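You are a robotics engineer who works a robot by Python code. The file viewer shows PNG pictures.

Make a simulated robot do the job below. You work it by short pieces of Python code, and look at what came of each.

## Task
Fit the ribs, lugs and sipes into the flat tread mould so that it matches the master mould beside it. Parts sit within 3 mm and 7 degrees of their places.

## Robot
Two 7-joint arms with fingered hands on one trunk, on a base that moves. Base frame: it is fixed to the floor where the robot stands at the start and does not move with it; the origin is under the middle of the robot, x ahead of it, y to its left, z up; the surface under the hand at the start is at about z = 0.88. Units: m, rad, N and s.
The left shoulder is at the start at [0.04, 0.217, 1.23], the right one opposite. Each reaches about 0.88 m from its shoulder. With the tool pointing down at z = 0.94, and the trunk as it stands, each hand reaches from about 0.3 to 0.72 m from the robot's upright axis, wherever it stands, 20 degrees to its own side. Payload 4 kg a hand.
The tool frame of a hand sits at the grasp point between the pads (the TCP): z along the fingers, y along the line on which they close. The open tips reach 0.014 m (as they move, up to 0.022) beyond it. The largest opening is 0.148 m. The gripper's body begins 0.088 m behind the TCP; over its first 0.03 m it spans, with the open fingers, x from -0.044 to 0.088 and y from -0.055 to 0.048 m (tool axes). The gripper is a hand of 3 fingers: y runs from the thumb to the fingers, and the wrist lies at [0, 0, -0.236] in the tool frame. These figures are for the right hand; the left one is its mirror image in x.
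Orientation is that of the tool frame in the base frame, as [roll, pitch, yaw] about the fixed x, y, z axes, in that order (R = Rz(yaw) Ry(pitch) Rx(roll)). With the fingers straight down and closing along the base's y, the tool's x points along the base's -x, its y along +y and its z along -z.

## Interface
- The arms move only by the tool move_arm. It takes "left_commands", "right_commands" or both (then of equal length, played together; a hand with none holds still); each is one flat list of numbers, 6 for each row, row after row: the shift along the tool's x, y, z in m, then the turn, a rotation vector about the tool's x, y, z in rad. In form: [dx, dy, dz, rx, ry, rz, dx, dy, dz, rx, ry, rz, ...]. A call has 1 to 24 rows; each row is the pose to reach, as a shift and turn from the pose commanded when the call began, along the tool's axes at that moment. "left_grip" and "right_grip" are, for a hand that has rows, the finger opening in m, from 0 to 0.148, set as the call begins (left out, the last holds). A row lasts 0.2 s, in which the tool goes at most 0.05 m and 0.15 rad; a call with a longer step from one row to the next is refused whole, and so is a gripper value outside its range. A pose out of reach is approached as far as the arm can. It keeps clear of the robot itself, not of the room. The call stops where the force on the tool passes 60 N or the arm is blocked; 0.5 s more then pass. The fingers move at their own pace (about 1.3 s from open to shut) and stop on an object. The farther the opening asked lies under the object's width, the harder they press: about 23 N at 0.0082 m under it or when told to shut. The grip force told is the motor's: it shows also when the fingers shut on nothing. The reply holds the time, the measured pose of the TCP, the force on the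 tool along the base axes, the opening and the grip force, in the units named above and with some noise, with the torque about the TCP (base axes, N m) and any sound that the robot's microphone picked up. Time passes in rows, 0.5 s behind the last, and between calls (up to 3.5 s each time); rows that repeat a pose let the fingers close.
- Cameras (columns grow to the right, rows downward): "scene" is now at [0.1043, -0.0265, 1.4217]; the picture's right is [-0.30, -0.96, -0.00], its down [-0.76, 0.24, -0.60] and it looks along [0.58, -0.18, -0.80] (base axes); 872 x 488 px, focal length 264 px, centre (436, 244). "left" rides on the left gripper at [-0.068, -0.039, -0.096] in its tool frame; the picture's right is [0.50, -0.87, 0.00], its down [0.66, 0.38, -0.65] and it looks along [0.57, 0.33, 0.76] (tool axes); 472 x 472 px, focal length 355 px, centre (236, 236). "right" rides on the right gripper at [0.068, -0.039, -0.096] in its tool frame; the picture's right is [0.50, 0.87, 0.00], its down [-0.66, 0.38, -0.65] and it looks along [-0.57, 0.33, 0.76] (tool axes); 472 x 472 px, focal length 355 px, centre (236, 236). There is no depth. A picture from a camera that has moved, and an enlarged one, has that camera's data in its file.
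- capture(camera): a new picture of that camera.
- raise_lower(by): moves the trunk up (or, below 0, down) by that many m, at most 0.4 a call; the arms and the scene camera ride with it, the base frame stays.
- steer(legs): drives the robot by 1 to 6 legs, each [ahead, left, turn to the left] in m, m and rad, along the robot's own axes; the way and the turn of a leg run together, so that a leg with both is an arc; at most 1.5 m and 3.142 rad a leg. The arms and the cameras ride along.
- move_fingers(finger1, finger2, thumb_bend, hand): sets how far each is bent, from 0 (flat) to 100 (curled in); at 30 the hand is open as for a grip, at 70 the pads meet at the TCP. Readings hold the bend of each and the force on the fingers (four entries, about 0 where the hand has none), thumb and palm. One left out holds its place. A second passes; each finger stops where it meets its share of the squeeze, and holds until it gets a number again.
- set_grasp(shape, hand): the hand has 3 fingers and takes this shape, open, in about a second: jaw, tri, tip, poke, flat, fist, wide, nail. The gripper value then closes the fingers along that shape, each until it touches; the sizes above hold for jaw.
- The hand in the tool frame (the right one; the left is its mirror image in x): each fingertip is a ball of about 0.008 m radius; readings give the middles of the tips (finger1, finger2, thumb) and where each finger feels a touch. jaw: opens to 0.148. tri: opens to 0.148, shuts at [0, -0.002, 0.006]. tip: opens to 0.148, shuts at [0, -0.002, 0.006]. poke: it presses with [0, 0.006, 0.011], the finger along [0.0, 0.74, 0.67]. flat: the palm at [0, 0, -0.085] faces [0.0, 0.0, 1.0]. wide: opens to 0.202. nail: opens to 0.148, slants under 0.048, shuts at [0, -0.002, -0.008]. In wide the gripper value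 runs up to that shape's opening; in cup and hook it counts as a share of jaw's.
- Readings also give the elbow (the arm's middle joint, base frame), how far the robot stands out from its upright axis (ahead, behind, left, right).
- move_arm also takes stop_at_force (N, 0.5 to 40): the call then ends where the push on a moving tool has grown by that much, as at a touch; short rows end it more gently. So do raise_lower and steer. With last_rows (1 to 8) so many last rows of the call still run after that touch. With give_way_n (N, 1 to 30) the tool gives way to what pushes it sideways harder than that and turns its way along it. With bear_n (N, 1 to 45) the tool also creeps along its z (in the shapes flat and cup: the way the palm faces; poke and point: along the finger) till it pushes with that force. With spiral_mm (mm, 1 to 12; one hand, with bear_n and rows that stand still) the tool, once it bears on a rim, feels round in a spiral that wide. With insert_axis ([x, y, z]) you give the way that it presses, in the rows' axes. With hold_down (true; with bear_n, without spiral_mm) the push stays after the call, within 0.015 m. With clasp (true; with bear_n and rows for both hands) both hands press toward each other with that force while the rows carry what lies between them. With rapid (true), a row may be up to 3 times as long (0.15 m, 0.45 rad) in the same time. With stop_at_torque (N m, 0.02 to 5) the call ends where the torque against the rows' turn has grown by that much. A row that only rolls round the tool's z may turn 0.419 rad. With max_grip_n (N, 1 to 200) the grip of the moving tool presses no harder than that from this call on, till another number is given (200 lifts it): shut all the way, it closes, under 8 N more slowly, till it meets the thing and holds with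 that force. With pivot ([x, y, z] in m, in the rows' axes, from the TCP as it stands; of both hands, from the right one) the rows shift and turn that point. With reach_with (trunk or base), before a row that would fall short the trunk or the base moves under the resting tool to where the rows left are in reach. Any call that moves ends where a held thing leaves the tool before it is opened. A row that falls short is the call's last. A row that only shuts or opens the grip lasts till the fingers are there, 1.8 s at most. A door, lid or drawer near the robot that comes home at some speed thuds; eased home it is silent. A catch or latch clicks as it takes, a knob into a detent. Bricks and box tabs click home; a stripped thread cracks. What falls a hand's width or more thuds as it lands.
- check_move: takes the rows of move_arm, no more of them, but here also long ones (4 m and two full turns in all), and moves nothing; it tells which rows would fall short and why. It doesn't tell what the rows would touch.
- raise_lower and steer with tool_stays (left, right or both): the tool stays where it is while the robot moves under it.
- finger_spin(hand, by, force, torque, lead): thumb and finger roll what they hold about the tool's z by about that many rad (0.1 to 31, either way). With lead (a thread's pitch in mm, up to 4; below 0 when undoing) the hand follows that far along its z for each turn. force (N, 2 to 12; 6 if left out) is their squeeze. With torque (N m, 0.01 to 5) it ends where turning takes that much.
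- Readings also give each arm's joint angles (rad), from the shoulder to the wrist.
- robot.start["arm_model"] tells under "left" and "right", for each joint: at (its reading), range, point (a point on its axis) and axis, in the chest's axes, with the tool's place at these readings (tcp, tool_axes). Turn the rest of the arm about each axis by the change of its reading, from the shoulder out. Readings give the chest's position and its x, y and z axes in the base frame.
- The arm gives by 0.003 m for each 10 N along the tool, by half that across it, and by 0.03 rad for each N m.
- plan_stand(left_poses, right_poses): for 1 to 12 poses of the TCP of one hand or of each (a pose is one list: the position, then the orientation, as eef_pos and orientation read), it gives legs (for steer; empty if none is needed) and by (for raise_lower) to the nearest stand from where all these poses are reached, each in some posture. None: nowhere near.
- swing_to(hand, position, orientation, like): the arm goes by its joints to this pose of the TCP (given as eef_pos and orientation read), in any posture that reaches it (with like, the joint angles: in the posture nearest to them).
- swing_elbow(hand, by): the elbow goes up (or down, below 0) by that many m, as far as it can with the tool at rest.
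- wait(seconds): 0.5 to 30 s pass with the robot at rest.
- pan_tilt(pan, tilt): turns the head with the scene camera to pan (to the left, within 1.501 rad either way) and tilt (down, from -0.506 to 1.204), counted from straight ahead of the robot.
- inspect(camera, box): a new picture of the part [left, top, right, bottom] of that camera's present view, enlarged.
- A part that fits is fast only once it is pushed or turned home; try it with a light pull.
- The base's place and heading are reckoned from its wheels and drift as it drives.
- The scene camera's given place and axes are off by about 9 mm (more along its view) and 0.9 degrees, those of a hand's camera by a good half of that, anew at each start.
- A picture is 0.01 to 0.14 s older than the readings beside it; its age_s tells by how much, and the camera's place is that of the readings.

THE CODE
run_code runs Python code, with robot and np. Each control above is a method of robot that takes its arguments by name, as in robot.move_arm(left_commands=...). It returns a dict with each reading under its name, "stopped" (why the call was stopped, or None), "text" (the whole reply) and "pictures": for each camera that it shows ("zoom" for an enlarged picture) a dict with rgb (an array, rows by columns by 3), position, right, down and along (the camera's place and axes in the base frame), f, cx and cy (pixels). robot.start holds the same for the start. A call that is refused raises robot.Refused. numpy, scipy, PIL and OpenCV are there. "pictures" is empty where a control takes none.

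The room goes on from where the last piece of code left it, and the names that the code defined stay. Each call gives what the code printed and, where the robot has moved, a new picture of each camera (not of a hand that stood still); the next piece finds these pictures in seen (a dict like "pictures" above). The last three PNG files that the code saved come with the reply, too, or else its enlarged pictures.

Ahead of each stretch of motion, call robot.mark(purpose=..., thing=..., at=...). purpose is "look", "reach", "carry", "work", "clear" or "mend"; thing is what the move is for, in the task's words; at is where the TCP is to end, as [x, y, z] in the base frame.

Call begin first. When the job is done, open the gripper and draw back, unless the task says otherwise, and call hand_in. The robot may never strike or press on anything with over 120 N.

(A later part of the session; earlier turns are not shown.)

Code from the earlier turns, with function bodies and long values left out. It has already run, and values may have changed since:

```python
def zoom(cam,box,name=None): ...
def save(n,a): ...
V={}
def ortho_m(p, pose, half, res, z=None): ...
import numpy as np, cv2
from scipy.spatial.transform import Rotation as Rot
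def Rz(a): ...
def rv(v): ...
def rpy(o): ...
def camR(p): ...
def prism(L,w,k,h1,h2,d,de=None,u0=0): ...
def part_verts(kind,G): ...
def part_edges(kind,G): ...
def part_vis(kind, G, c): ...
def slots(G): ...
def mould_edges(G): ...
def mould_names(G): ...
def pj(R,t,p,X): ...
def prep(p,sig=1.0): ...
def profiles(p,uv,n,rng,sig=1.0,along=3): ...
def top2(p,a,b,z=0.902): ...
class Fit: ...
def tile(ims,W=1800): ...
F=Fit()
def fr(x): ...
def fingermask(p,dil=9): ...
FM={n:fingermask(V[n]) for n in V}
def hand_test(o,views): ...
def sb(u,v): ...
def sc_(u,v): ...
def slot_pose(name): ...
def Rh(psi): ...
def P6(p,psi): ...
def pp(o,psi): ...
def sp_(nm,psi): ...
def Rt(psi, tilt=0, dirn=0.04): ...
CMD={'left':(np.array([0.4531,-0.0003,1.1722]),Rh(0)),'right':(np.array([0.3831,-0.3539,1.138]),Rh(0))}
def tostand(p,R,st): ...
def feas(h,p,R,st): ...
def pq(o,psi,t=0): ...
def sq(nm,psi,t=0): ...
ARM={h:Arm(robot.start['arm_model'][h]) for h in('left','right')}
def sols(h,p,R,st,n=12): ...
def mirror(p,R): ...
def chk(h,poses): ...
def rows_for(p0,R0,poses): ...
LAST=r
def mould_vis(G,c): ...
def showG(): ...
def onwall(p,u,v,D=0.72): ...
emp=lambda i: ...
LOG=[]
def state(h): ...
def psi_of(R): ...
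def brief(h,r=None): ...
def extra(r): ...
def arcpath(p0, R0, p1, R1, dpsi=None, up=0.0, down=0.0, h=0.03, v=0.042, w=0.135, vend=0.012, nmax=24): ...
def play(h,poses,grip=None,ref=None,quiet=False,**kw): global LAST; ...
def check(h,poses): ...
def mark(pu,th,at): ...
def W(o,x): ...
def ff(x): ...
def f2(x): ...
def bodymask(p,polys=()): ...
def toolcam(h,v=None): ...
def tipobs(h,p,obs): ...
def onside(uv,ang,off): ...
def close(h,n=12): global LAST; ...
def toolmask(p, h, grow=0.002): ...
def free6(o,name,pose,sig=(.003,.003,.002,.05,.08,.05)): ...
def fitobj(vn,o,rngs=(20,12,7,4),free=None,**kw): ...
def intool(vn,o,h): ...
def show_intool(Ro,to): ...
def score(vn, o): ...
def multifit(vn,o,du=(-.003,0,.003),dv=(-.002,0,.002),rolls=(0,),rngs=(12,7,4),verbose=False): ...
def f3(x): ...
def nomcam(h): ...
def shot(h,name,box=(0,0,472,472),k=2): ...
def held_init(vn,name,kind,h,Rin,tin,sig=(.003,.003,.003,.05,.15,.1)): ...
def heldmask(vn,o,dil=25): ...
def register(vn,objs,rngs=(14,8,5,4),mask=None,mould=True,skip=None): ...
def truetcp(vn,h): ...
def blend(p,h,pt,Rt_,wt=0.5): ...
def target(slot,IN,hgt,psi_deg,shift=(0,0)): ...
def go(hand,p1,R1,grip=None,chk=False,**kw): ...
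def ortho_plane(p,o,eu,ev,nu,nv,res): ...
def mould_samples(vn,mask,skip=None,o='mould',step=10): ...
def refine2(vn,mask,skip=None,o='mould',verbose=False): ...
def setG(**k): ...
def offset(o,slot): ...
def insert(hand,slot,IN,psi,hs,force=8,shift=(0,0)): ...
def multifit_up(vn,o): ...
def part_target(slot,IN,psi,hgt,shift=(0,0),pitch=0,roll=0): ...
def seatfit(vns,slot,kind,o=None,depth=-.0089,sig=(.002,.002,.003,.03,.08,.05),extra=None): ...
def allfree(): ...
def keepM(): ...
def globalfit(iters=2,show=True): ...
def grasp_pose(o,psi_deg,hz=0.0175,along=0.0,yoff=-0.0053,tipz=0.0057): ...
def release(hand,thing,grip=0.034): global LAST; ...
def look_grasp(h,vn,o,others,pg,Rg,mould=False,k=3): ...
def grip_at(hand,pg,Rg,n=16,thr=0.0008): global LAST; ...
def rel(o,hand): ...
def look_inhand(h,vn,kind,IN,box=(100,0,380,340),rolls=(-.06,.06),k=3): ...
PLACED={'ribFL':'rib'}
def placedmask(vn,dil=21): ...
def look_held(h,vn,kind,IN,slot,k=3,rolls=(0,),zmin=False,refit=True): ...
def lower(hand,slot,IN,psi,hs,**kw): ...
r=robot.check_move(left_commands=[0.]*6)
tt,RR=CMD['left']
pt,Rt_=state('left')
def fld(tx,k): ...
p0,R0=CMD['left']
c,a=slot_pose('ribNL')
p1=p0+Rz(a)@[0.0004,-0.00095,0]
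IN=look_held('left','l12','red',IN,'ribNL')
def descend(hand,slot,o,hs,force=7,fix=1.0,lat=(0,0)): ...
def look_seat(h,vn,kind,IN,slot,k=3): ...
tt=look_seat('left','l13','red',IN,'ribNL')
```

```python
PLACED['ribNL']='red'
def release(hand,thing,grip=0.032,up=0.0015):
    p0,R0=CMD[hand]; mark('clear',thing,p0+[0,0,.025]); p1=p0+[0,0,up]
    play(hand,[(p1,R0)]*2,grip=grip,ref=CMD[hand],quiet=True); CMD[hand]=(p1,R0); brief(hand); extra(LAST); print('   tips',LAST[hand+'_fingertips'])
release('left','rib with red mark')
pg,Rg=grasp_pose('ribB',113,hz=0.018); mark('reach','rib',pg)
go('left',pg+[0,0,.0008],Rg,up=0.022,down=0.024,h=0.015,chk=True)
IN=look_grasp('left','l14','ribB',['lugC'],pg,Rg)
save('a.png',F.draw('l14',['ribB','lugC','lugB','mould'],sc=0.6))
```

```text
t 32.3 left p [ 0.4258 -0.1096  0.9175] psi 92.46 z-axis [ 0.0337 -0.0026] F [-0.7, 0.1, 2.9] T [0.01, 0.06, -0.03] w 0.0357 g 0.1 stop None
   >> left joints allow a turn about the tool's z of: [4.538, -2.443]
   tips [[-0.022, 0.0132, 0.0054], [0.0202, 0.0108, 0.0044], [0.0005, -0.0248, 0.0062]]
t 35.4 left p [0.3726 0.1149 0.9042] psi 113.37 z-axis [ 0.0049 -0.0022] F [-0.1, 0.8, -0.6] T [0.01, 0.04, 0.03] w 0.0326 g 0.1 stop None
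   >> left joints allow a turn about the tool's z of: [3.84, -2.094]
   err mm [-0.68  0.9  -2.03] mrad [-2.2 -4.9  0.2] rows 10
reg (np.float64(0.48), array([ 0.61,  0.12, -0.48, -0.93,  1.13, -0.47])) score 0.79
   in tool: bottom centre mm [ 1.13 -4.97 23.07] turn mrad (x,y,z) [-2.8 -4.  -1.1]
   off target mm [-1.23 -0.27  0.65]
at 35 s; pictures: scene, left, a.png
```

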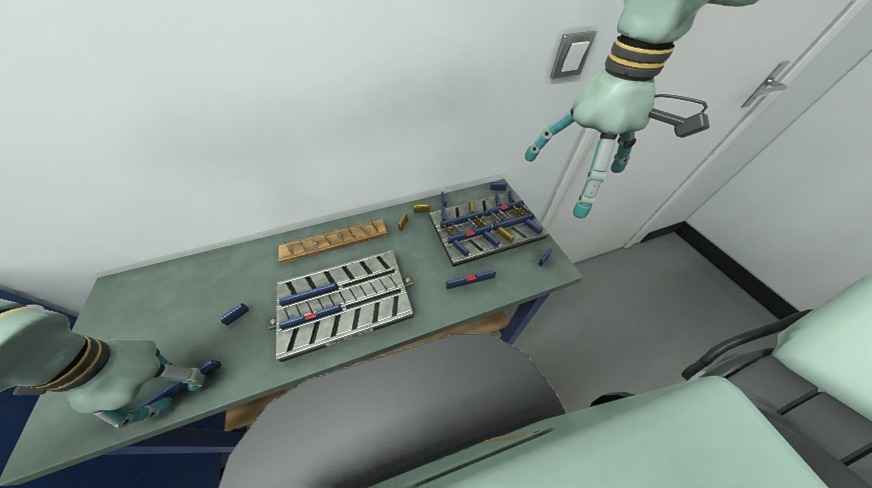

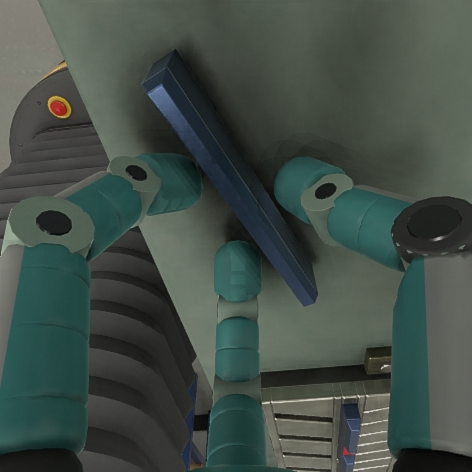

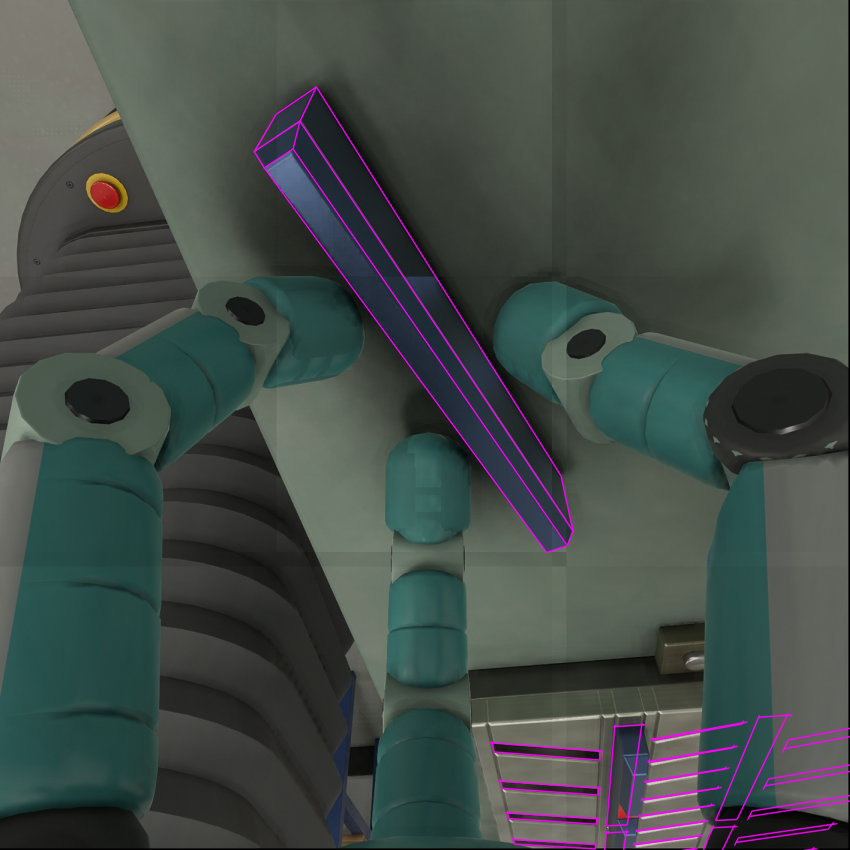

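```python
LOOSE=['lugA','lugB','lugC','lugD','lugE','lugF','yelA','yelB','redR']
def boxes(excl=()):
    B=[];g=F.G();Ro,to=F.pose('mould');B.append(('plate',Ro,to+[0,0,-.0105],np.array([.085,.132,.0105])))
    Rm,tm=F.pose('master');tm=tm+[0.003,-0.006,0.004];B.append(('master',Rm,tm+[0,0,-.0105],np.array([.085,.132,.0105])));B.append(('masterparts',Rm,tm+[0,0,.008],np.array([.078,.122,.008])))
    for sl,k in PLACED.items():
        c,a=slot_pose(sl);L,w={'r':(.0575,.0045),'l':(.0218,.0045),'s':(.0162,.0011)}[k[0]]
        if k[0]=='s': B.append((sl,Rz(a),c+[0,0,.0085],np.array([L,w,.0085])))
        else: B.append((sl,Rz(a),c+[0,0,.0055],np.array([L,w,.0055])));B.append((sl,Rz(a),c+[0,0,.012],np.array([L-.0015,w-.0014,.004])))
    for o in LOOSE:
        if o in excl: continue
        x=F.v['o.'+o];B.append((o,Rz(x[2]),np.array([x[0],x[1],g['zt']+.0125]),np.array([.0575 if o[0]=='r' else .0234,.0045,.0125])))
    B+=EXTRA_BOXES()
    return B
def EXTRA_BOXES(): return [('rack',Rz(.044),np.array([.637,-.166,.897]),np.array([.027,.132,.015]))]
def finger_pts(hand,tips):
    P=[];sx=1 if hand=='right' else -1;Z=np.array([0,0,1.])
    for i,tp in enumerate(np.array(tips)):
        r=np.hypot(tp[0],tp[1]);er=np.array([[.866*sx,.5,0],[-.866*sx,.5,0],[0,-1,0]][i])
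        tl=np.radians(43+(27-r*1000)*0.42) if i<2 else np.radians(24+(28-r*1000)*0.6)
        dip=tp+0.0235*(er*np.sin(tl)-Z*np.cos(tl))
        for f in np.linspace(0,1,9): P.append([*(tp+(dip-tp)*f),.008+.0015*f,i])
    return np.array(P)
def sym_tips(hand,op): r=op/2+.008;sx=1 if hand=='right' else -1;return [[.866*r*sx,.5*r,.0057],[-.866*r*sx,.5*r,.0057],[0,-r,.006]]
def clearance(hand,poses,tips,IN=None,kind=None,excl=(),ignore=()):
    B=[b for b in boxes(excl) if b[0] not in ignore];FP=finger_pts(hand,tips);out={}
    pts=[FP[:,:4]]
    if IN is not None:
        L,w={'r':(.0575,.0045),'l':(.0234,.0045),'s':(.0163,.001)}[kind[0]];q=np.array([[u,v,0] for u in np.linspace(-L,L,25) for v in(-w,w)])@IN[0].T+IN[1];pts.append(np.c_[q,np.zeros(len(q))])
    for j,P in enumerate(pts):
        for n,(p,R) in enumerate(poses):
            X=P[:,:3]@R.T+p
            for nm,Rb,tb,hb in B:
                dd=np.abs((X-tb)@Rb)-hb;dist=(np.linalg.norm(np.maximum(dd,0),axis=1)+np.minimum(dd.max(1),0)-P[:,3]).min();key=(['fingers','part'][j],nm)
                if dist<out.get(key,(1,))[0]: out[key]=(dist,n)
    return [(k,round(float(v[0])*1000,1),v[1]) for k,v in sorted(out.items(),key=lambda kv:kv[1][0])[:4]]
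def dense(p0,R0,path):
    out=[];prev=(p0,R0)
    for p,R in path:
        v=Rot.from_matrix(R@prev[1].T).as_rotvec()
        for f in(.25,.5,.75,1): out.append((prev[0]+(p-prev[0])*f,rv(v*f)@prev[1]))
        prev=(p,R)
    return out
grip_at('left',*CMD['left']); IN=look_inhand('left','l15','rib',rel('ribB','left'))
pT,RT_=part_target('ribNR',IN,92,4.0); kw=dict(up=0.04,down=0.022,h=0.02)
path=arcpath(*CMD['left'],pT,RT_,**kw); print(len(path),clearance('left',dense(*CMD['left'],path),LAST['left_fingertips'],IN,'rib'))
save('a.png',F.draw('l15',['h_l15'],sc=0.6))
```

```text
t 37.0 left p [0.3725 0.1146 0.9043] psi 113.37 z-axis [ 0.0049 -0.0022] F [-0.1, 1.1, -0.2] T [-0.01, 0.03, -0.01] w 0.01 g 15.6 stop None
   tips [[-0.0042, 0.0034, 0.0052], [0.0068, 0.0034, 0.0037], [0.0005, -0.0162, 0.0058]] [13.7, 0.0, 0.0, 0.0, 11.7, 0.0]
part (0.803, (91, np.float64(0.35)))
   in tool: bottom centre mm [ 1.21 -5.47 23.07] turn mrad (x,y,z) [-47.9  -3.4 -10.2]
14 [(('part', 'plate'), 4.0, 55), (('part', 'ribNL'), 9.0, 53), (('fingers', 'plate'), 13.4, 55), (('part', 'lugC'), 17.0, 4)]
at 37 s; pictures: scene, left, a.png
```

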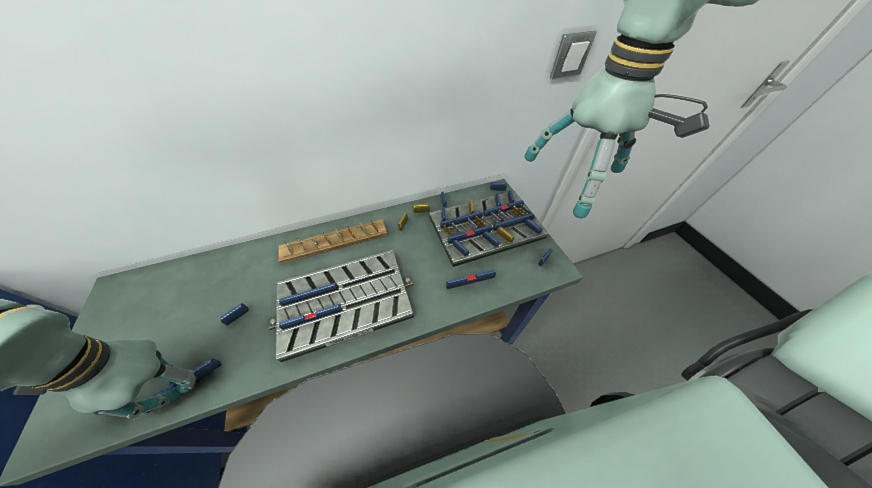

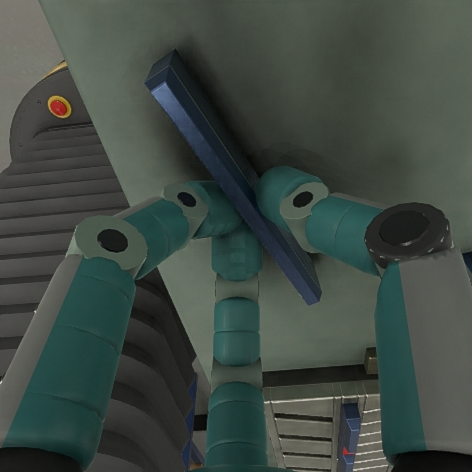

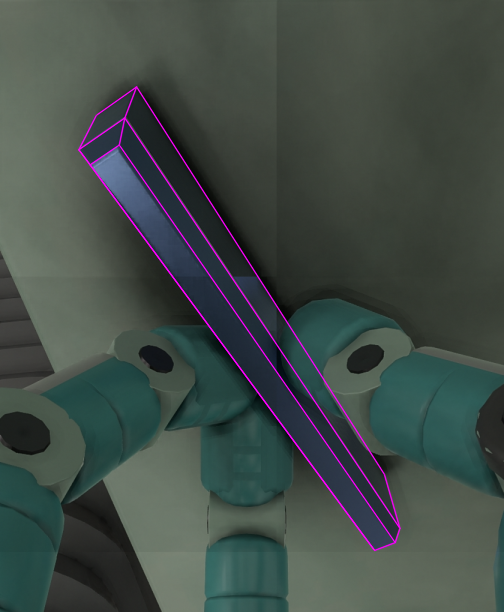

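```python
mark('carry','rib',part_target('ribNR',IN,92,-9)[0])
go('left',pT,RT_,chk=True,**kw)
IN=look_held('left','l16','rib',IN,'ribNR')
save('a.png',F.draw('l16',['h_l16','mould'],sc=0.7))
```

```text
t 41.1 left p [ 0.4324 -0.2314  0.9292] psi 92.06 z-axis [ 0.0447 -0.0034] F [0.1, 0.7, -1.7] T [0.01, 0.0, -0.02] w 0.0096 g 15.7 stop None
   >> left joints allow a turn about the tool's z of: [4.538, -2.094]
   err mm [ 1.34  0.61 -0.43] mrad [-2.   3.3  2.3] rows 14
reg (np.float64(0.37), array([-0.81,  0.31,  0.25,  0.39, -1.15,  1.02])) (np.float64(0.3108), array([-0.84,  0.3 ,  0.83,  1.77,  0.15, -0.64]), 934) part (0.877, (79, np.float64(0.35)))
   in tool: bottom centre mm [ 0.95 -5.33 22.76] turn mrad (x,y,z) [-47.4 -14.  -17.6]
   part in slot frame mm, mrad [1.75 0.25 5.43] [  0.8 -10.5  11.5]
   true - cmd mm [-0.13  1.46  1.13] mrad [-0.1  1.3  3.8]
at 41 s; pictures: scene, left, a.png
```

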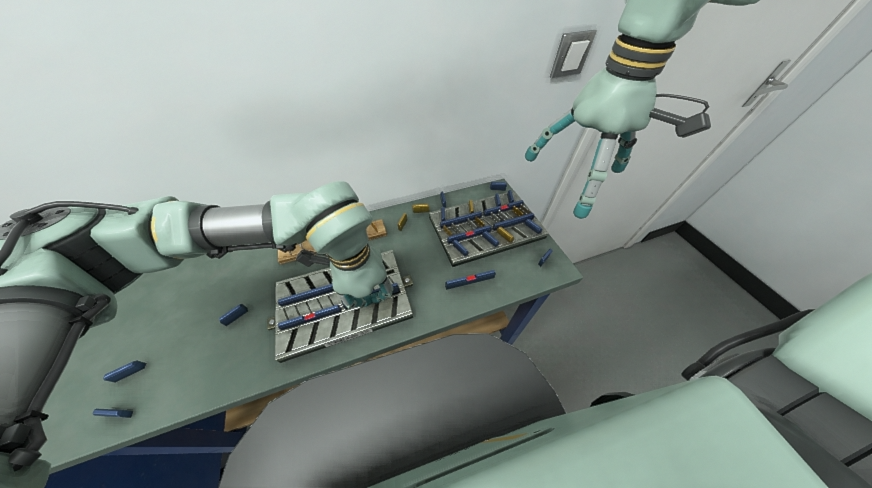

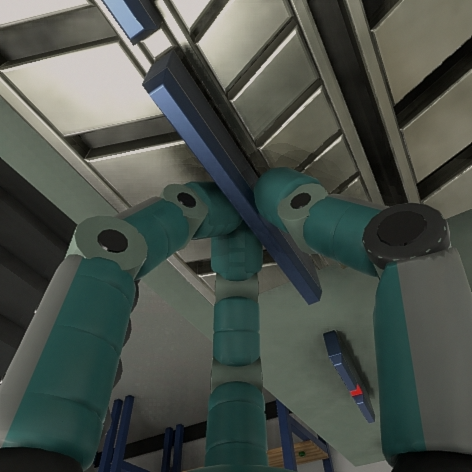

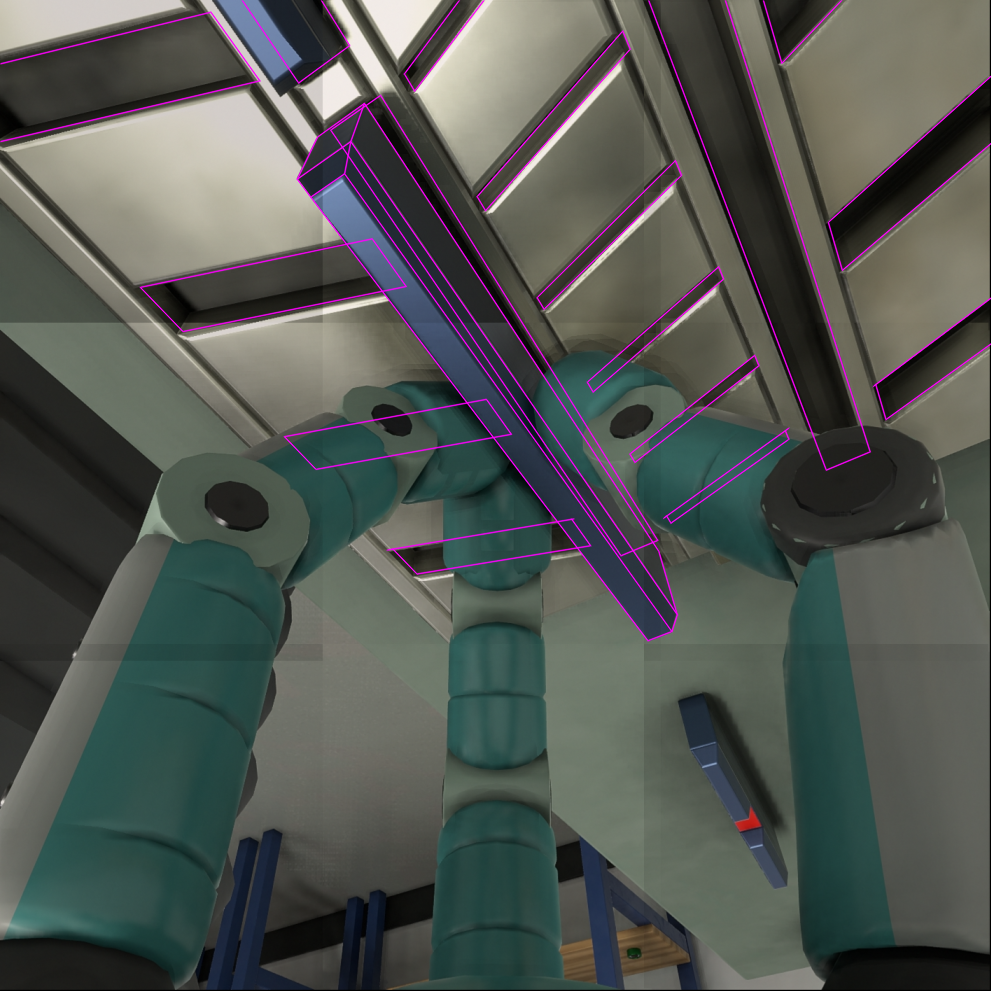

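```python
vn='l16';o='h_l16';pid='n.'+V[vn]['pid'];mk=FM[vn]|heldmask(vn,o,30)|placedmask(vn)
xa=F.v[pid].copy(); ima=F.draw(vn,['mould'],[150,0,1050,500],1.6)
print(register(vn,[],rngs=(10,8,6,4),mask=mk),F.stat(vn,'mould')); xb=F.v[pid].copy(); imb=F.draw(vn,['mould'],[150,0,1050,500],1.6)
print(refine2(vn,mk,verbose=True)); F.v[pid]=xb
save('a.png',np.vstack([ima,imb]))
```

```text
(np.float64(0.46), array([-0.85,  0.32,  0.33,  1.65, -1.7 ,  1.42]), array([0.06, 0.05, 0.11, 1.73, 1.4 , 0.64])) (220, 0.46, 0.93)
    -0.3088 [-0.15  0.23  0.2   0.24 -3.15  2.07]
    -0.3073 [-0.1   0.39  0.47 -0.4  -0.42  0.37]
    -0.307 [-0.81  0.28  0.77  1.13  0.4  -0.75]
    -0.3052 [-0. -0.  0.  0.  0.  0.]
(np.float64(0.3088), array([-0.15,  0.23,  0.2 ,  0.24, -3.15,  2.07]), 947)
at 41 s; pictures: a.png
```

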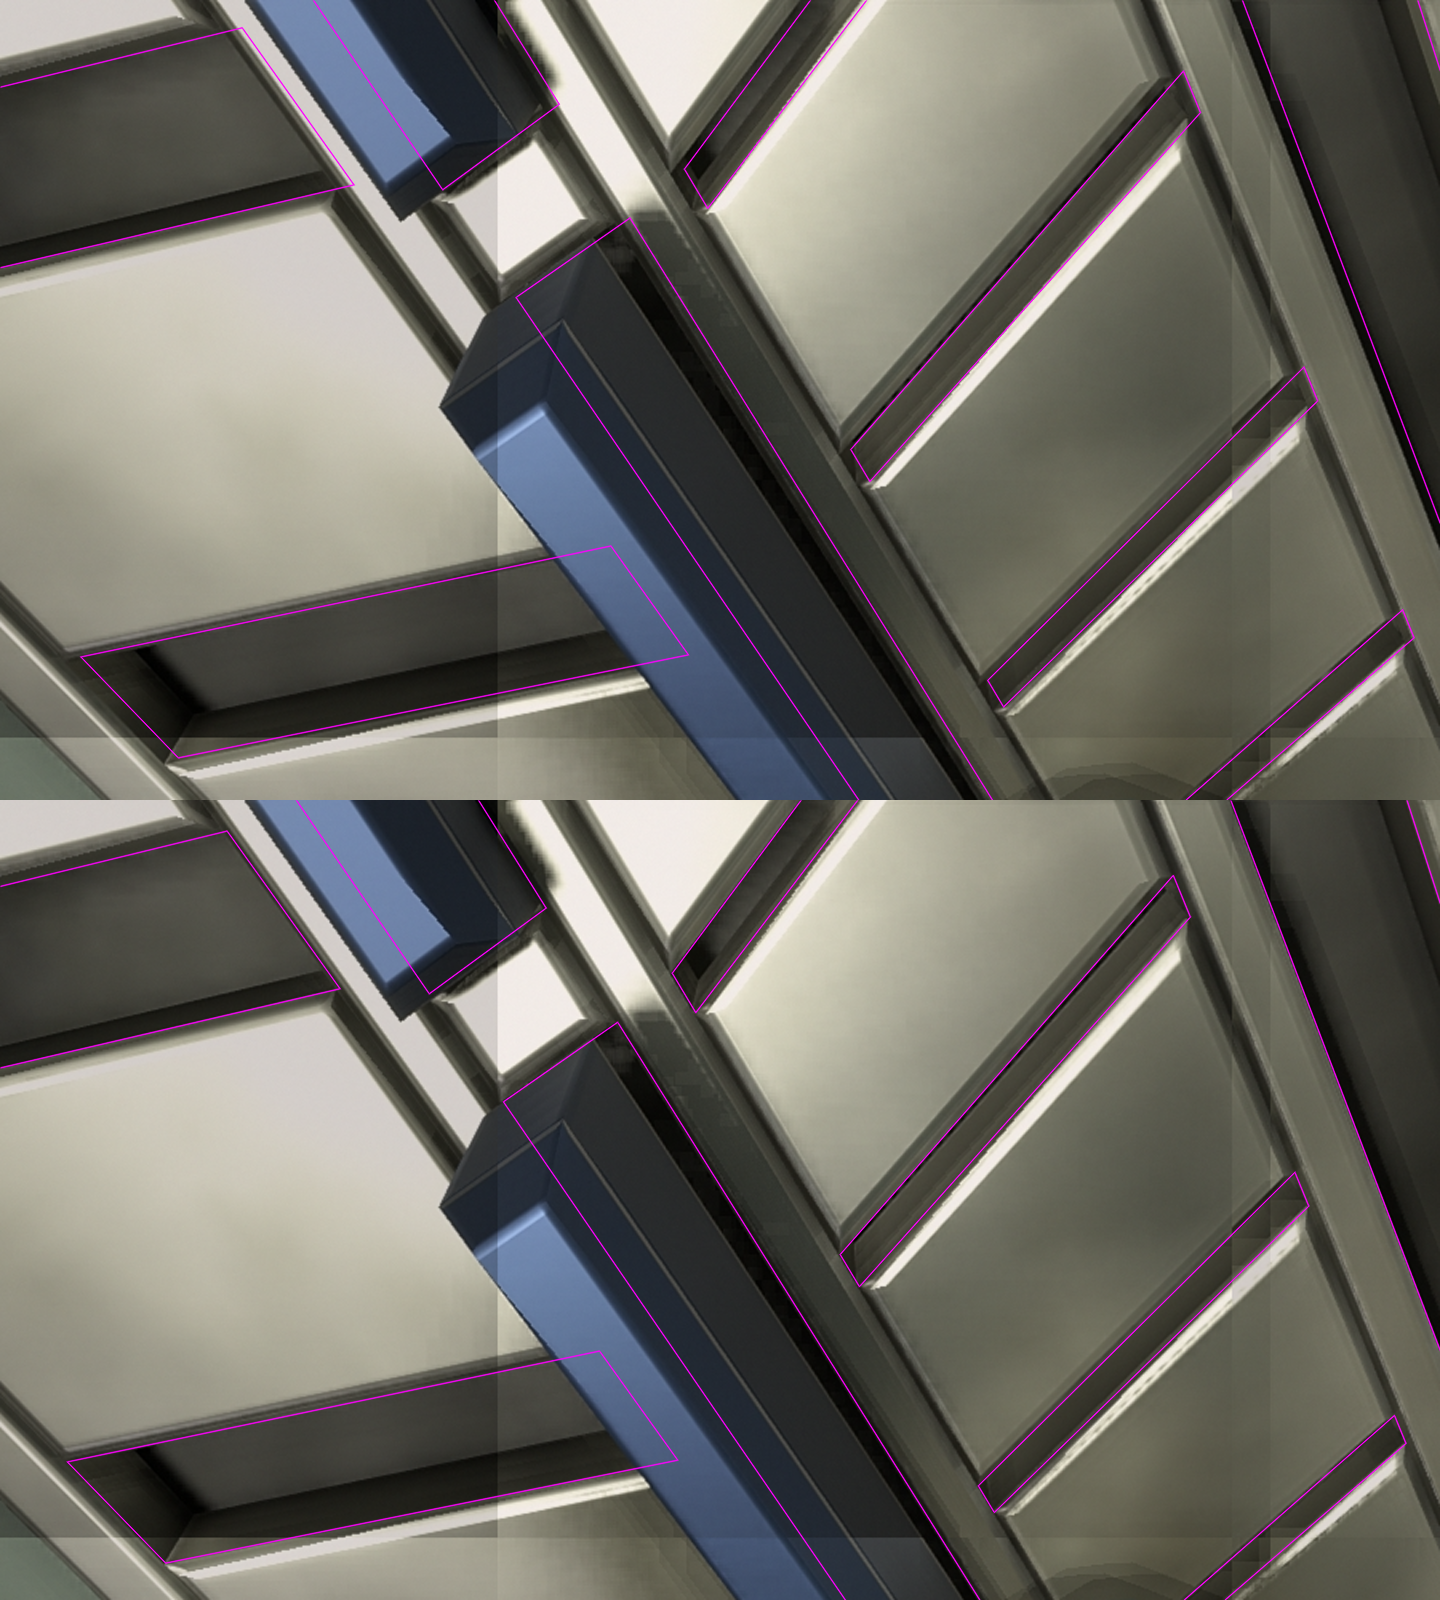

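```python
def look_held(h,vn,kind,IN,slot,k=3,rolls=(0,),refit=True,new=True):
    o='h_'+vn
    if new: shot(h,vn,k=k)
    held_init(vn,o,kind,h,*IN)
    register(vn,[],rngs=(16,12,8),mask=FM[vn]|heldmask(vn,o,35)|placedmask(vn,35)); held_init(vn,o,kind,h,*IN)
    r1=register(vn,[],rngs=(8,6,4),mask=FM[vn]|heldmask(vn,o,30)|placedmask(vn)); held_init(vn,o,kind,h,*IN); r3=None
    if refit: r3=multifit(vn,o,du=(-.0015,0,.0015),dv=(-.001,.001),rolls=rolls)
    IN2=intool(vn,o,h); print('reg',F.stat(vn,'mould'),r1[1],'part',r3); show_intool(*IN2); print('   part in slot frame mm, mrad',*offset(o,slot))
    tt=truetcp(vn,h); print('   true - cmd mm',np.round((tt[0]-CMD[h][0])*1000,2),'mrad',np.round(Rot.from_matrix(tt[1]@CMD[h][1].T).as_rotvec()*1000,1))
    CMD[h]=tt; return IN2
def look_seat(h,vn,kind,IN,slot,k=3):
    o='h_'+vn; shot(h,vn,k=k); held_init(vn,o,kind,h,*IN)
    register(vn,[],rngs=(16,12,8),mask=FM[vn]|heldmask(vn,o,35)|placedmask(vn,35)); held_init(vn,o,kind,h,*IN); register(vn,[],rngs=(8,6,4),mask=FM[vn]|heldmask(vn,o,30)|placedmask(vn))
    held_init(vn,o,kind,h,*IN,sig=(.0006,.0006,.0008,.02,.05,.08)); print('   if unmoved in hand',*offset(o,slot)); zmin=slot_pose(slot)[0][2]+.0015
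    r=fitobj(vn,o,(14,9,6,4,3),zmin=zmin); print('   fitted',r,*offset(o,slot)); tt=truetcp(vn,h)
    print('   true - cmd mm',np.round((tt[0]-CMD[h][0])*1000,2),'mrad',np.round(Rot.from_matrix(tt[1]@CMD[h][1].T).as_rotvec()*1000,1)); return tt
CMD['left']=(pT,RT_); IN=look_held('left','l16','rib',IN,'ribNR',new=False)
lower('left','ribNR',IN,92,[3.2,2.2])
IN=look_held('left','l17','rib',IN,'ribNR')
save('a.png',F.draw('l17',['h_l17','mould'],[250,0,1100,1000],0.8))
```

```text
reg (220, 0.47, 0.94) [-0.85  0.32  0.34  1.67 -1.79  1.5 ] part (0.877, (78, np.float64(0.35)))
   in tool: bottom centre mm [ 0.95 -5.33 22.75] turn mrad (x,y,z) [-47.3 -14.1 -17.6]
   part in slot frame mm, mrad [ 1.44 -0.55  4.71] [ -0.1 -10.   12.6]
   true - cmd mm [0.66 1.19 0.4 ] mrad [-0.6  0.5  5. ]
t 42.0 left p [ 0.4321 -0.2342  0.9266] psi 91.50 z-axis [ 0.0528 -0.0066] F [-0.7, 0.6, -1.9] T [-0.02, -0.03, 0.01] w 0.0096 g 15.7 stop None
   >> left joints allow a turn about the tool's z of: [4.538, -2.094]
   err mm [ 0.86 -2.22 -0.91] mrad [ 5.8 -5.   0. ] rows 2
reg (214, 0.42, 0.97) [-0.26  0.49  0.17  1.91 -0.91  2.74] part (0.894, (79, np.float64(0.37)))
   in tool: bottom centre mm [ 0.97 -5.31 22.79] turn mrad (x,y,z) [-47.5 -14.  -17.7]
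   part in slot frame mm, mrad [-0.71  0.15  2.12] [-6.7 -7.8  3.7]
   true - cmd mm [-0.25 -0.91 -0.08] mrad [ 8.3 -6.5  3.6]
at 42 s; pictures: scene, a.png
```

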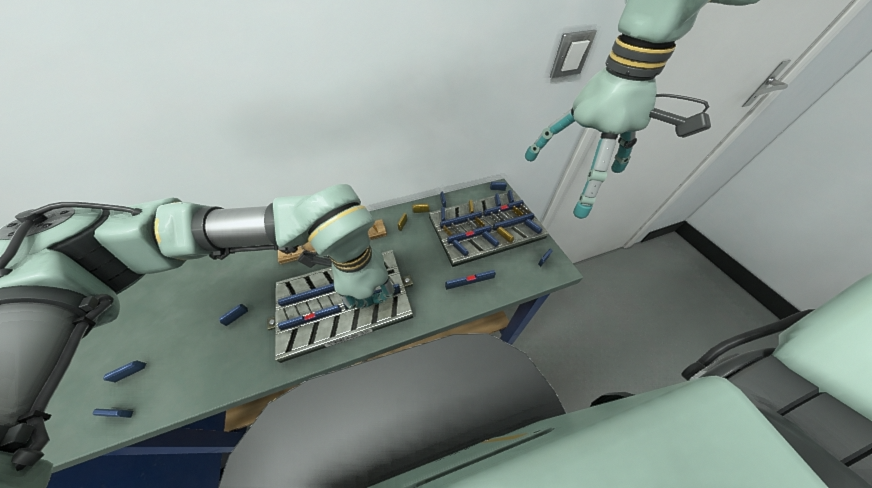

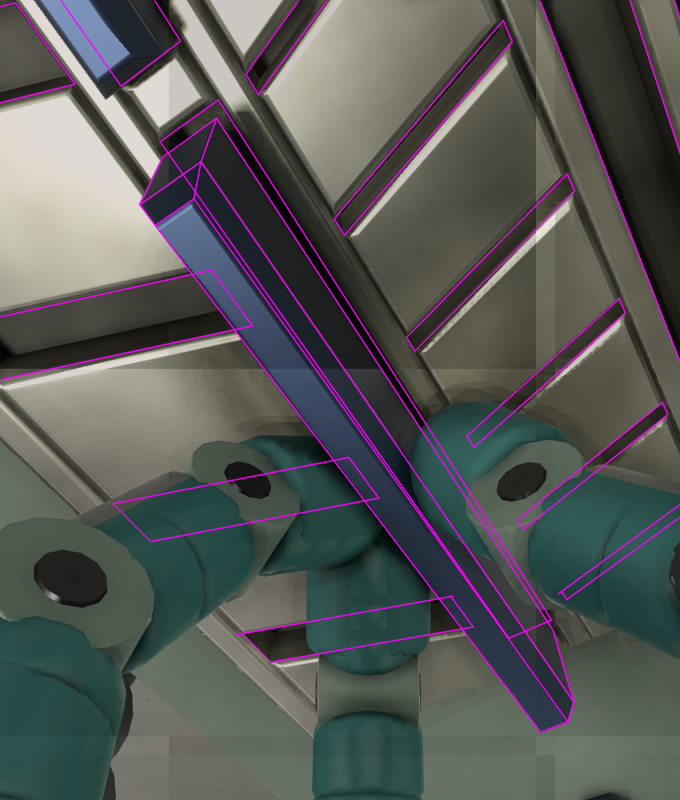

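```python
descend('left','ribNR','h_l17',[1.0,0,-1.0,-2.5,-4.5,-6.5,-8.0,-9.0],fix=0.75)
tt=look_seat('left','l18','rib',IN,'ribNR')
save('a.png',F.draw('l18',['h_l18'],[300,50,1100,1000],0.8))
```

```text
t 44.1 left p [ 0.4301 -0.2325  0.9225] psi 91.73 z-axis [ 0.0547 -0.0054] F [0.0, 2.4, -0.9] T [0.0, 0.02, 0.02] w 0.0096 g 16.4 stop stopped in row 8 (left hand): the force on the tool changed by as much as was asked; the commanded pose now lies on the row's line, as far along as the tool got
   >> left joints allow a turn about the tool's z of: [4.538, -2.094] | stopped in row 8 (left hand): the force on the tool changed by as much as was asked; the commanded pose now lies on the row's line, as far along as the tool got
   err mm [-0.98 -0.15  6.19] mrad [-1.4 -0.4  0.4] rows 8
   if unmoved in hand [-0.24 -0.27 -4.12] [-6.9 -8.1  4.7]
   fitted (64, np.float64(0.55)) [-1.2  -0.26 -3.46] [-15.1  64.8   3. ]
   true - cmd mm [ 0.3  -0.05  4.88] mrad [ 0.3 -0.2  1. ]
at 44 s; pictures: scene, left, a.png
```

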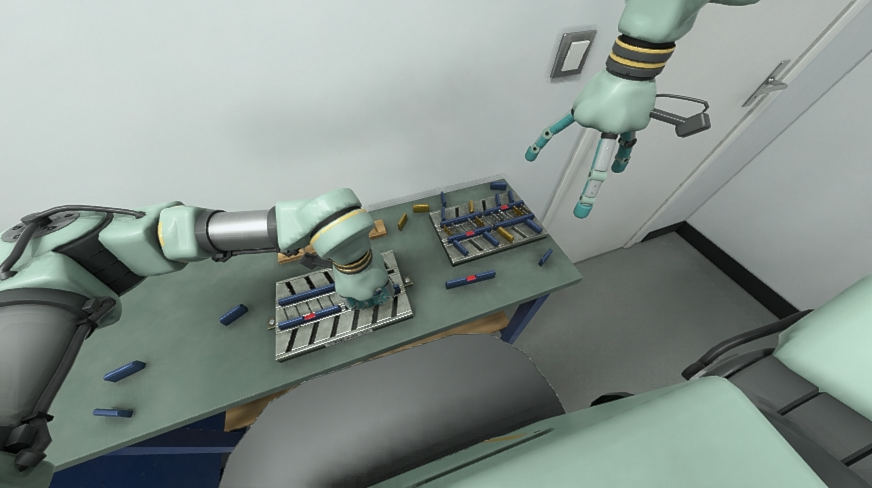

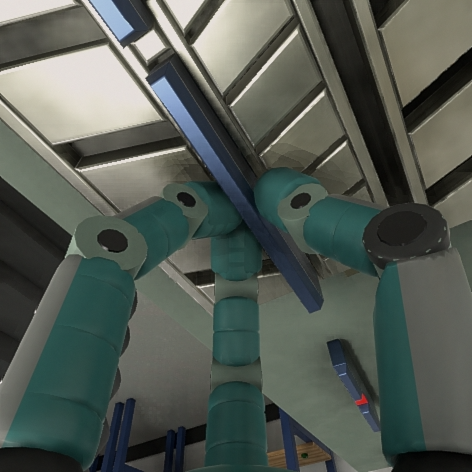

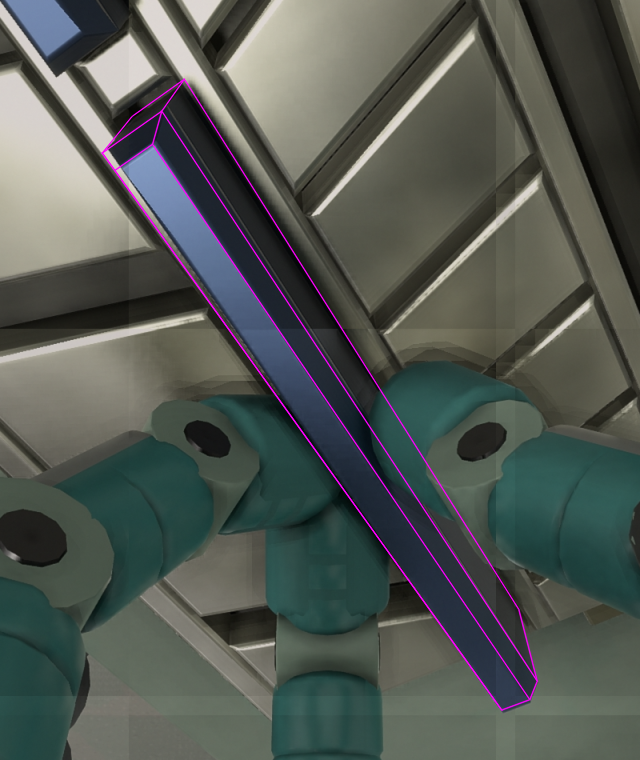

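```python
def fit_pitched(h,vn,kind,IN,slot,pitches=(-.1,-.07,-.04,0,.04,.07,.1),rolls=(0,)):
    o='h_'+vn;res=[];zmin=slot_pose(slot)[0][2]+.001;Rin,tin=IN;piv=np.array([0,-.0053,.0055])
    for pt_ in pitches:
        for ro in rolls:
          for dz in(0,-.001):
            Q=rv([ro,pt_,0]);held_init(vn,o,kind,h,Q@Rin,piv+Q@(tin-piv)+[0,0,dz],sig=(.001,.001,.001,.02,.05,.05));fitobj(vn,o,(12,7,4),zmin=zmin);res.append((score(vn,o),F.v['o.'+o].copy(),F.pr['o.'+o]))
    res.sort(key=lambda r:-r[0]);F.v['o.'+o]=res[0][1];F.pr['o.'+o]=res[0][2];r=fitobj(vn,o,(4,3),zmin=zmin);IN2=intool(vn,o,h)
    print('pitched fit',[round(x[0],3) for x in res[:5]],r);show_intool(*IN2);print('   part in slot frame',*offset(o,slot));return IN2
IN2=fit_pitched('left','l18','rib',IN,'ribNR')
a=zoom('scene',[350,265,430,315])
save('a.png',tile([F.draw('l18',['h_l18'],[350,80,1050,1000],1.0),a['rgb']]))
```

```text
pitched fit [0.916, 0.906, 0.905, 0.905, 0.903] (70, np.float64(0.49))
   in tool: bottom centre mm [ 2.47 -5.4  22.68] turn mrad (x,y,z) [-42.8  79.2 -15.6]
   part in slot frame [-1.73 -0.33 -4.  ] [-10.9  85.   -0. ]
at 44 s; pictures: a.png
```

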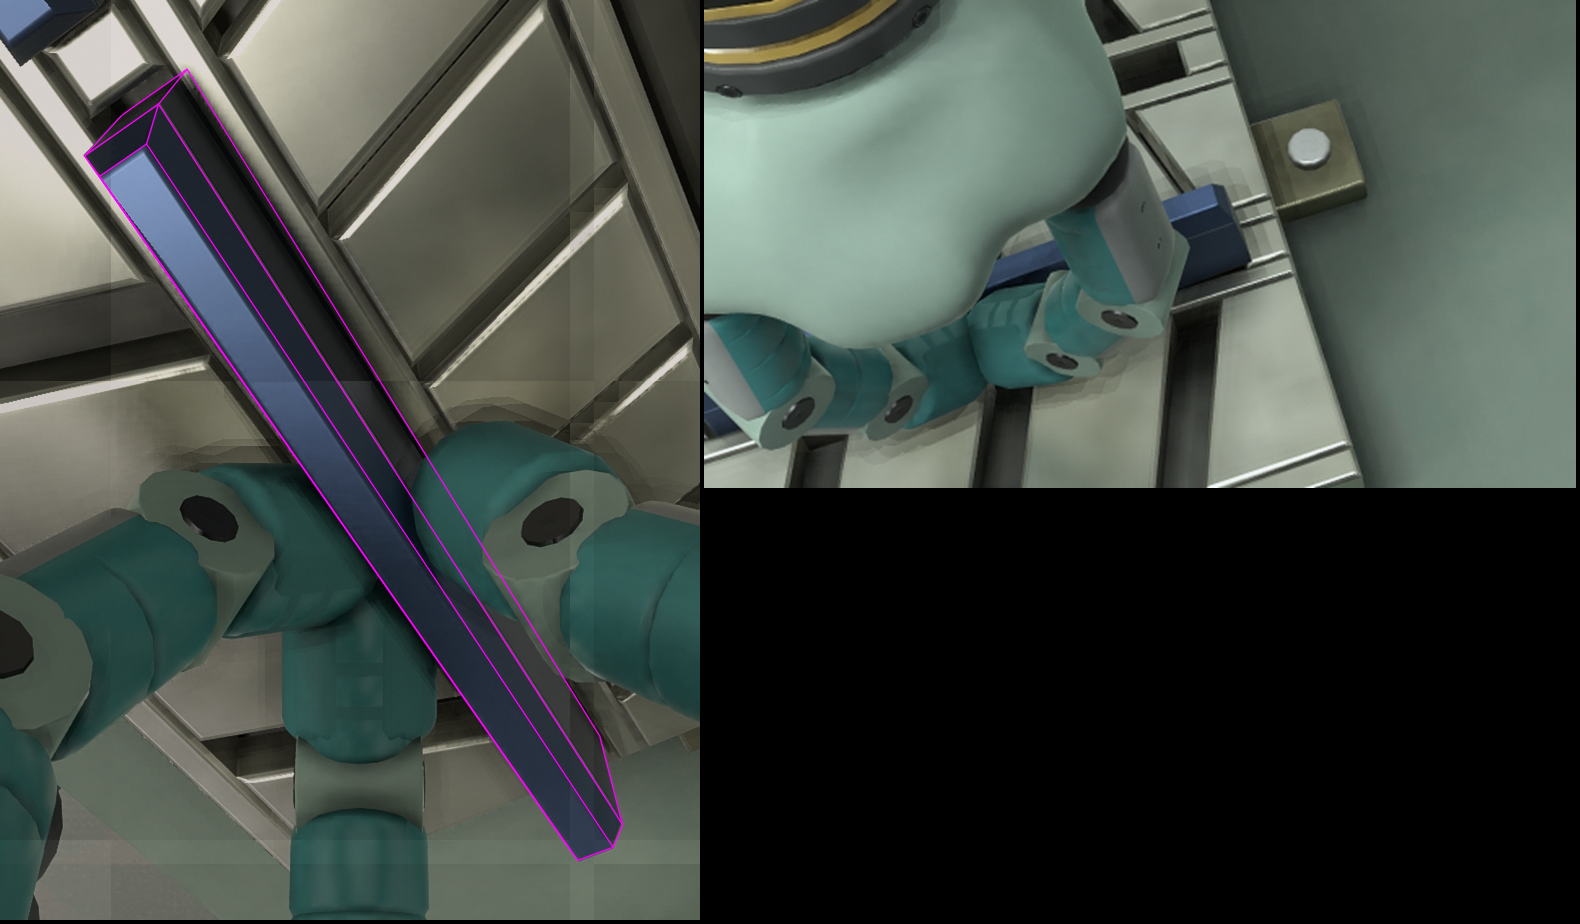

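```python
p0,R0=CMD['left']; p0=np.array([p0[0],p0[1],tt[0][2]]); CMD['left']=(p0,R0); c,a=slot_pose('ribNR')
poses=[(p0+Rz(a)@[u/1000,0.0001,z/1000],R0) for u,z in[(1.5,0.2),(2.5,0.2),(2.5,-0.8),(2.2,-2.0),(1.6,-3.3),(1.0,-4.4),(0.7,-5.2)]]
mark('mend','rib',poses[-1][0]); play('left',poses,ref=CMD['left'],stop_at_force=9); CMD['left']=poses[-1]
tt=look_seat('left','l19','rib',IN,'ribNR'); IN2=fit_pitched('left','l19','rib',IN,'ribNR')
save('a.png',F.draw('l19',['h_l19'],[300,50,1100,1000],0.8))
```

```text
t 45.7 left p [ 0.4313 -0.2312  0.9155] psi 91.67 z-axis [ 0.0537 -0.0054] F [-0.2, 0.1, 1.8] T [0.04, 0.02, -0.02] w 0.0096 g 16.2 stop None
   >> left joints allow a turn about the tool's z of: [4.712, -2.094]
   err mm [ 0.35  0.46 -0.49] mrad [-1.4  0.6 -0.6] rows 7
   if unmoved in hand [ 0.73  0.13 -8.96] [-6.8 -8.   3.4]
   fitted (67, np.float64(0.26)) [ 0.68  0.08 -8.8 ] [-7.1 -4.2 -0.6]
   true - cmd mm [-0.01  0.22  0.36] mrad [ 0.2 -0.  -0.3]
pitched fit [0.883, 0.878, 0.873, 0.871, 0.868] (66, np.float64(0.23))
   in tool: bottom centre mm [ 1.37 -5.18 23.13] turn mrad (x,y,z) [-47.7  -2.2 -16.5]
   part in slot frame [ 0.34  0.25 -9.31] [-6.4  3.7  1.8]
at 46 s; pictures: scene, left, a.png
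```

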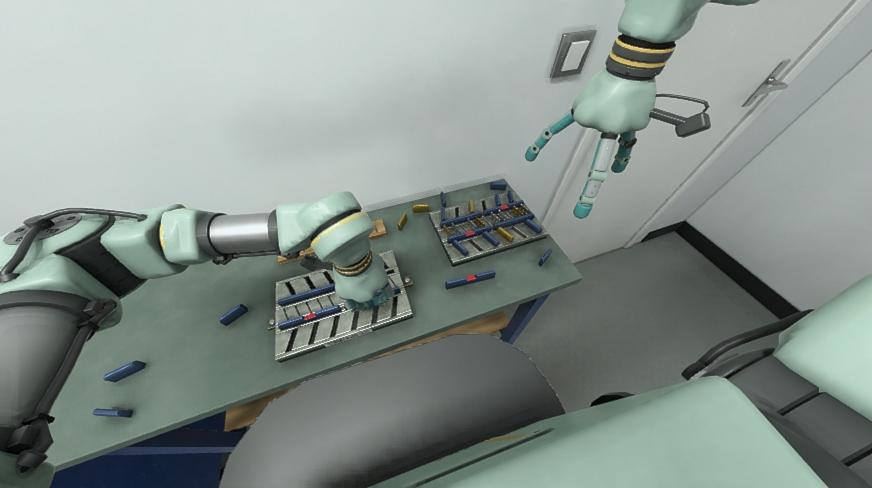

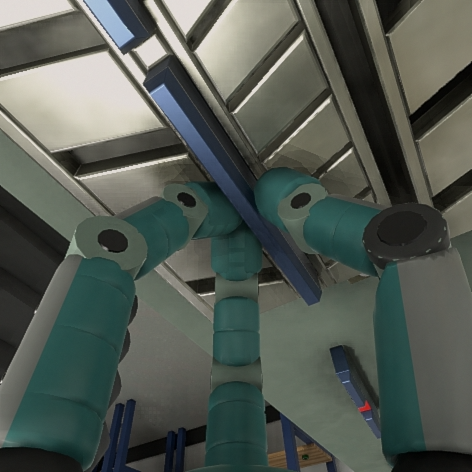

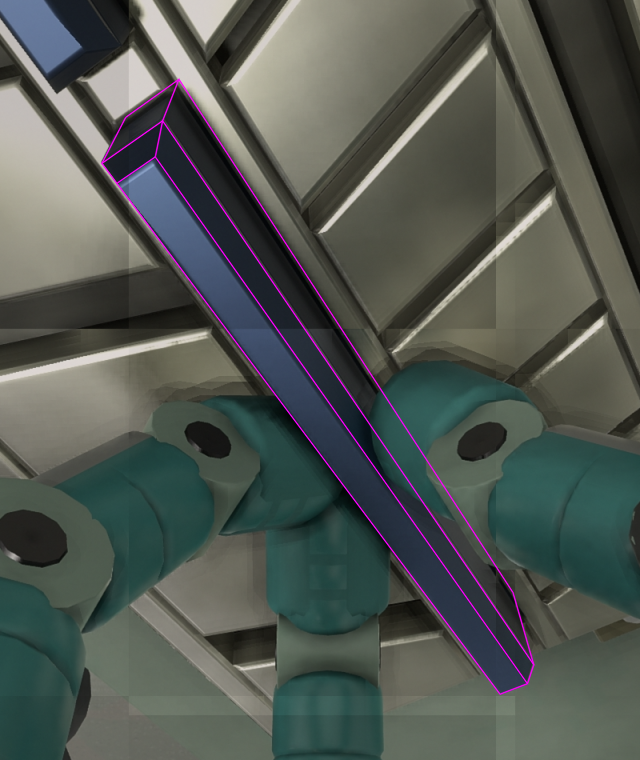

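```python
PLACED['ribNR']='rib'
for sl,ps,al in(('lugF4',202,-.002),('lugN1',163,.002),('lugF3',22,.005)):
    INn=(np.diag([1.,-1,-1]),np.array([al,-.0053,.0232])); ps_=[part_target(sl,INn,ps,-9)]
    print(sl,clearance('left',ps_,[[-.006,.005,.0055],[.006,.005,.0055],[0,-.0156,.006]],ignore=('plate',))[:2],clearance('left',ps_,sym_tips('left',.030),ignore=('plate',))[:2])
release('left','rib',grip=0.028,up=0.001)
pg,Rg=grasp_pose('lugA',119,hz=0.018,along=-0.002); mark('reach','blue lug',pg)
kw=dict(up=0.024,down=0.024,h=0.02); path=arcpath(*CMD['left'],pg,Rg,**kw); print(clearance('left',dense(*CMD['left'],path),sym_tips('left',.028),ignore=('plate',)))
go('left',pg+[0,0,.0012],Rg,chk=True,**kw)
INA=look_grasp('left','l20','lugA',[],pg,Rg,mould=True); PGL=(pg,Rg)
save('a.png',F.draw('l20',['lugA','mould'],sc=0.6))
CHs=np.array(LAST['chest position']); q0=np.array(LAST['right_joint angles']); pgR,RgR=grasp_pose('redR',88,hz=0.018)
q1,e=ARM['right'].ik(pgR+[0,0,0.10]-CHs,RgR,[1.53,0.82,-1.87,2.24,-2.27,1.59,1.02],center=0.3); print(q0,q1,e)
for f in np.linspace(0,1,9):
    x,R,P,A=ARM['right'].fk(q0+(q1-q0)*f); print(np.round(f,2),'tcp',np.round(x+CHs,3),'z',np.round(R[:,2],2),'elbow',np.round(P[3]+CHs,3),'wrist',np.round(P[5]+CHs,3))
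```

```text
lugF4 [(('fingers', 'ribFL'), 16.1, 0), (('fingers', 'rack'), 55.3, 0)] [(('fingers', 'ribFL'), 13.5, 0), (('fingers', 'rack'), 42.6, 0)]
lugN1 [(('fingers', 'ribNL'), 7.8, 0), (('fingers', 'ribFL'), 57.9, 0)] [(('fingers', 'ribNL'), 0.7, 0), (('fingers', 'ribFL'), 48.7, 0)]
lugF3 [(('fingers', 'ribFL'), -0.2, 0), (('fingers', 'ribNL'), 48.0, 0)] [(('fingers', 'ribFL'), -7.9, 0), (('fingers', 'ribNL'), 35.4, 0)]
t 46.7 left p [ 0.4314 -0.2317  0.9154] psi 91.67 z-axis [ 0.0537 -0.0054] F [-0.3, 0.0, 3.2] T [-0.04, 0.01, 0.0] w 0.0269 g 0.0 stop None
   >> left joints allow a turn about the tool's z of: [4.712, -2.094]
   tips [[-0.0131, 0.0088, 0.0041], [0.0145, 0.0077, 0.0049], [0.0, -0.0241, 0.0061]]
[(('fingers', 'ribNR'), 3.3, 0), (('fingers', 'lugA'), 3.8, 45), (('fingers', 'ribFL'), 16.8, 28), (('fingers', 'ribNL'), 18.7, 12)]
t 50.2 left p [0.4913 0.0402 0.903 ] psi 119.21 z-axis [-0.0062 -0.0023] F [-0.6, 0.0, -0.1] T [0.0, -0.01, 0.03] w 0.0277 g 0.1 stop None
   >> left joints allow a turn about the tool's z of: [4.189, -2.443]
   err mm [ 2.4  -1.15 -3.63] mrad [-2.4  6.2 -5.6] rows 12
reg (np.float64(0.43), array([-0.48,  0.33,  0.54, -0.38, -0.73,  0.55])) score 0.78
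   in tool: bottom centre mm [-3.72 -4.19 22.31] turn mrad (x,y,z) [ 4.8 -0.  -4.9]
   off target mm [ 1.7  -1.2   1.38]
[-0.361  2.225  0.428  2.042 -1.475  1.539  1.775] [ 1.7591  0.8254 -1.7715  2.2847 -2.0416  1.7314  0.9458] 2.2861860042164475e-10
0.0 tcp [ 0.429 -0.605  1.143] z [ 0.01  0.   -1.  ] elbow [ 0.196 -0.75   1.438] wrist [ 0.427 -0.606  1.379]
0.12 tcp [ 0.398 -0.66   1.126] z [ 0.05  0.07 -1.  ] elbow [ 0.134 -0.79   1.399] wrist [ 0.387 -0.677  1.361]
0.25 tcp [ 0.375 -0.675  1.089] z [ 0.06  0.18 -0.98] elbow [ 0.1   -0.818  1.34 ] wrist [ 0.36  -0.717  1.32 ]
0.38 tcp [ 0.37  -0.653  1.046] z [ 0.06  0.3  -0.95] elbow [ 0.099 -0.832  1.274] wrist [ 0.356 -0.723  1.271]
0.5 tcp [ 0.378 -0.604  1.013] z [ 0.02  0.39 -0.92] elbow [ 0.13  -0.832  1.218] wrist [ 0.373 -0.695  1.231]
0.62 tcp [ 0.391 -0.544  0.996] z [-0.03  0.41 -0.91] elbow [ 0.184 -0.819  1.186] wrist [ 0.399 -0.642  1.21 ]
0.75 tcp [ 0.401 -0.49   0.992] z [-0.08  0.36 -0.93] elbow [ 0.25  -0.794  1.185] wrist [ 0.419 -0.574  1.211]
0.88 tcp [ 0.408 -0.454  0.995] z [-0.08  0.22 -0.97] elbow [ 0.311 -0.759  1.216] wrist [ 0.426 -0.505  1.225]
1.0 tcp [ 0.419 -0.447  1.005] z [ 0.  0. -1.] elbow [ 0.354 -0.717  1.276] wrist [ 0.419 -0.447  1.241]
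at 50 s; pictures: scene, left, a.png
```

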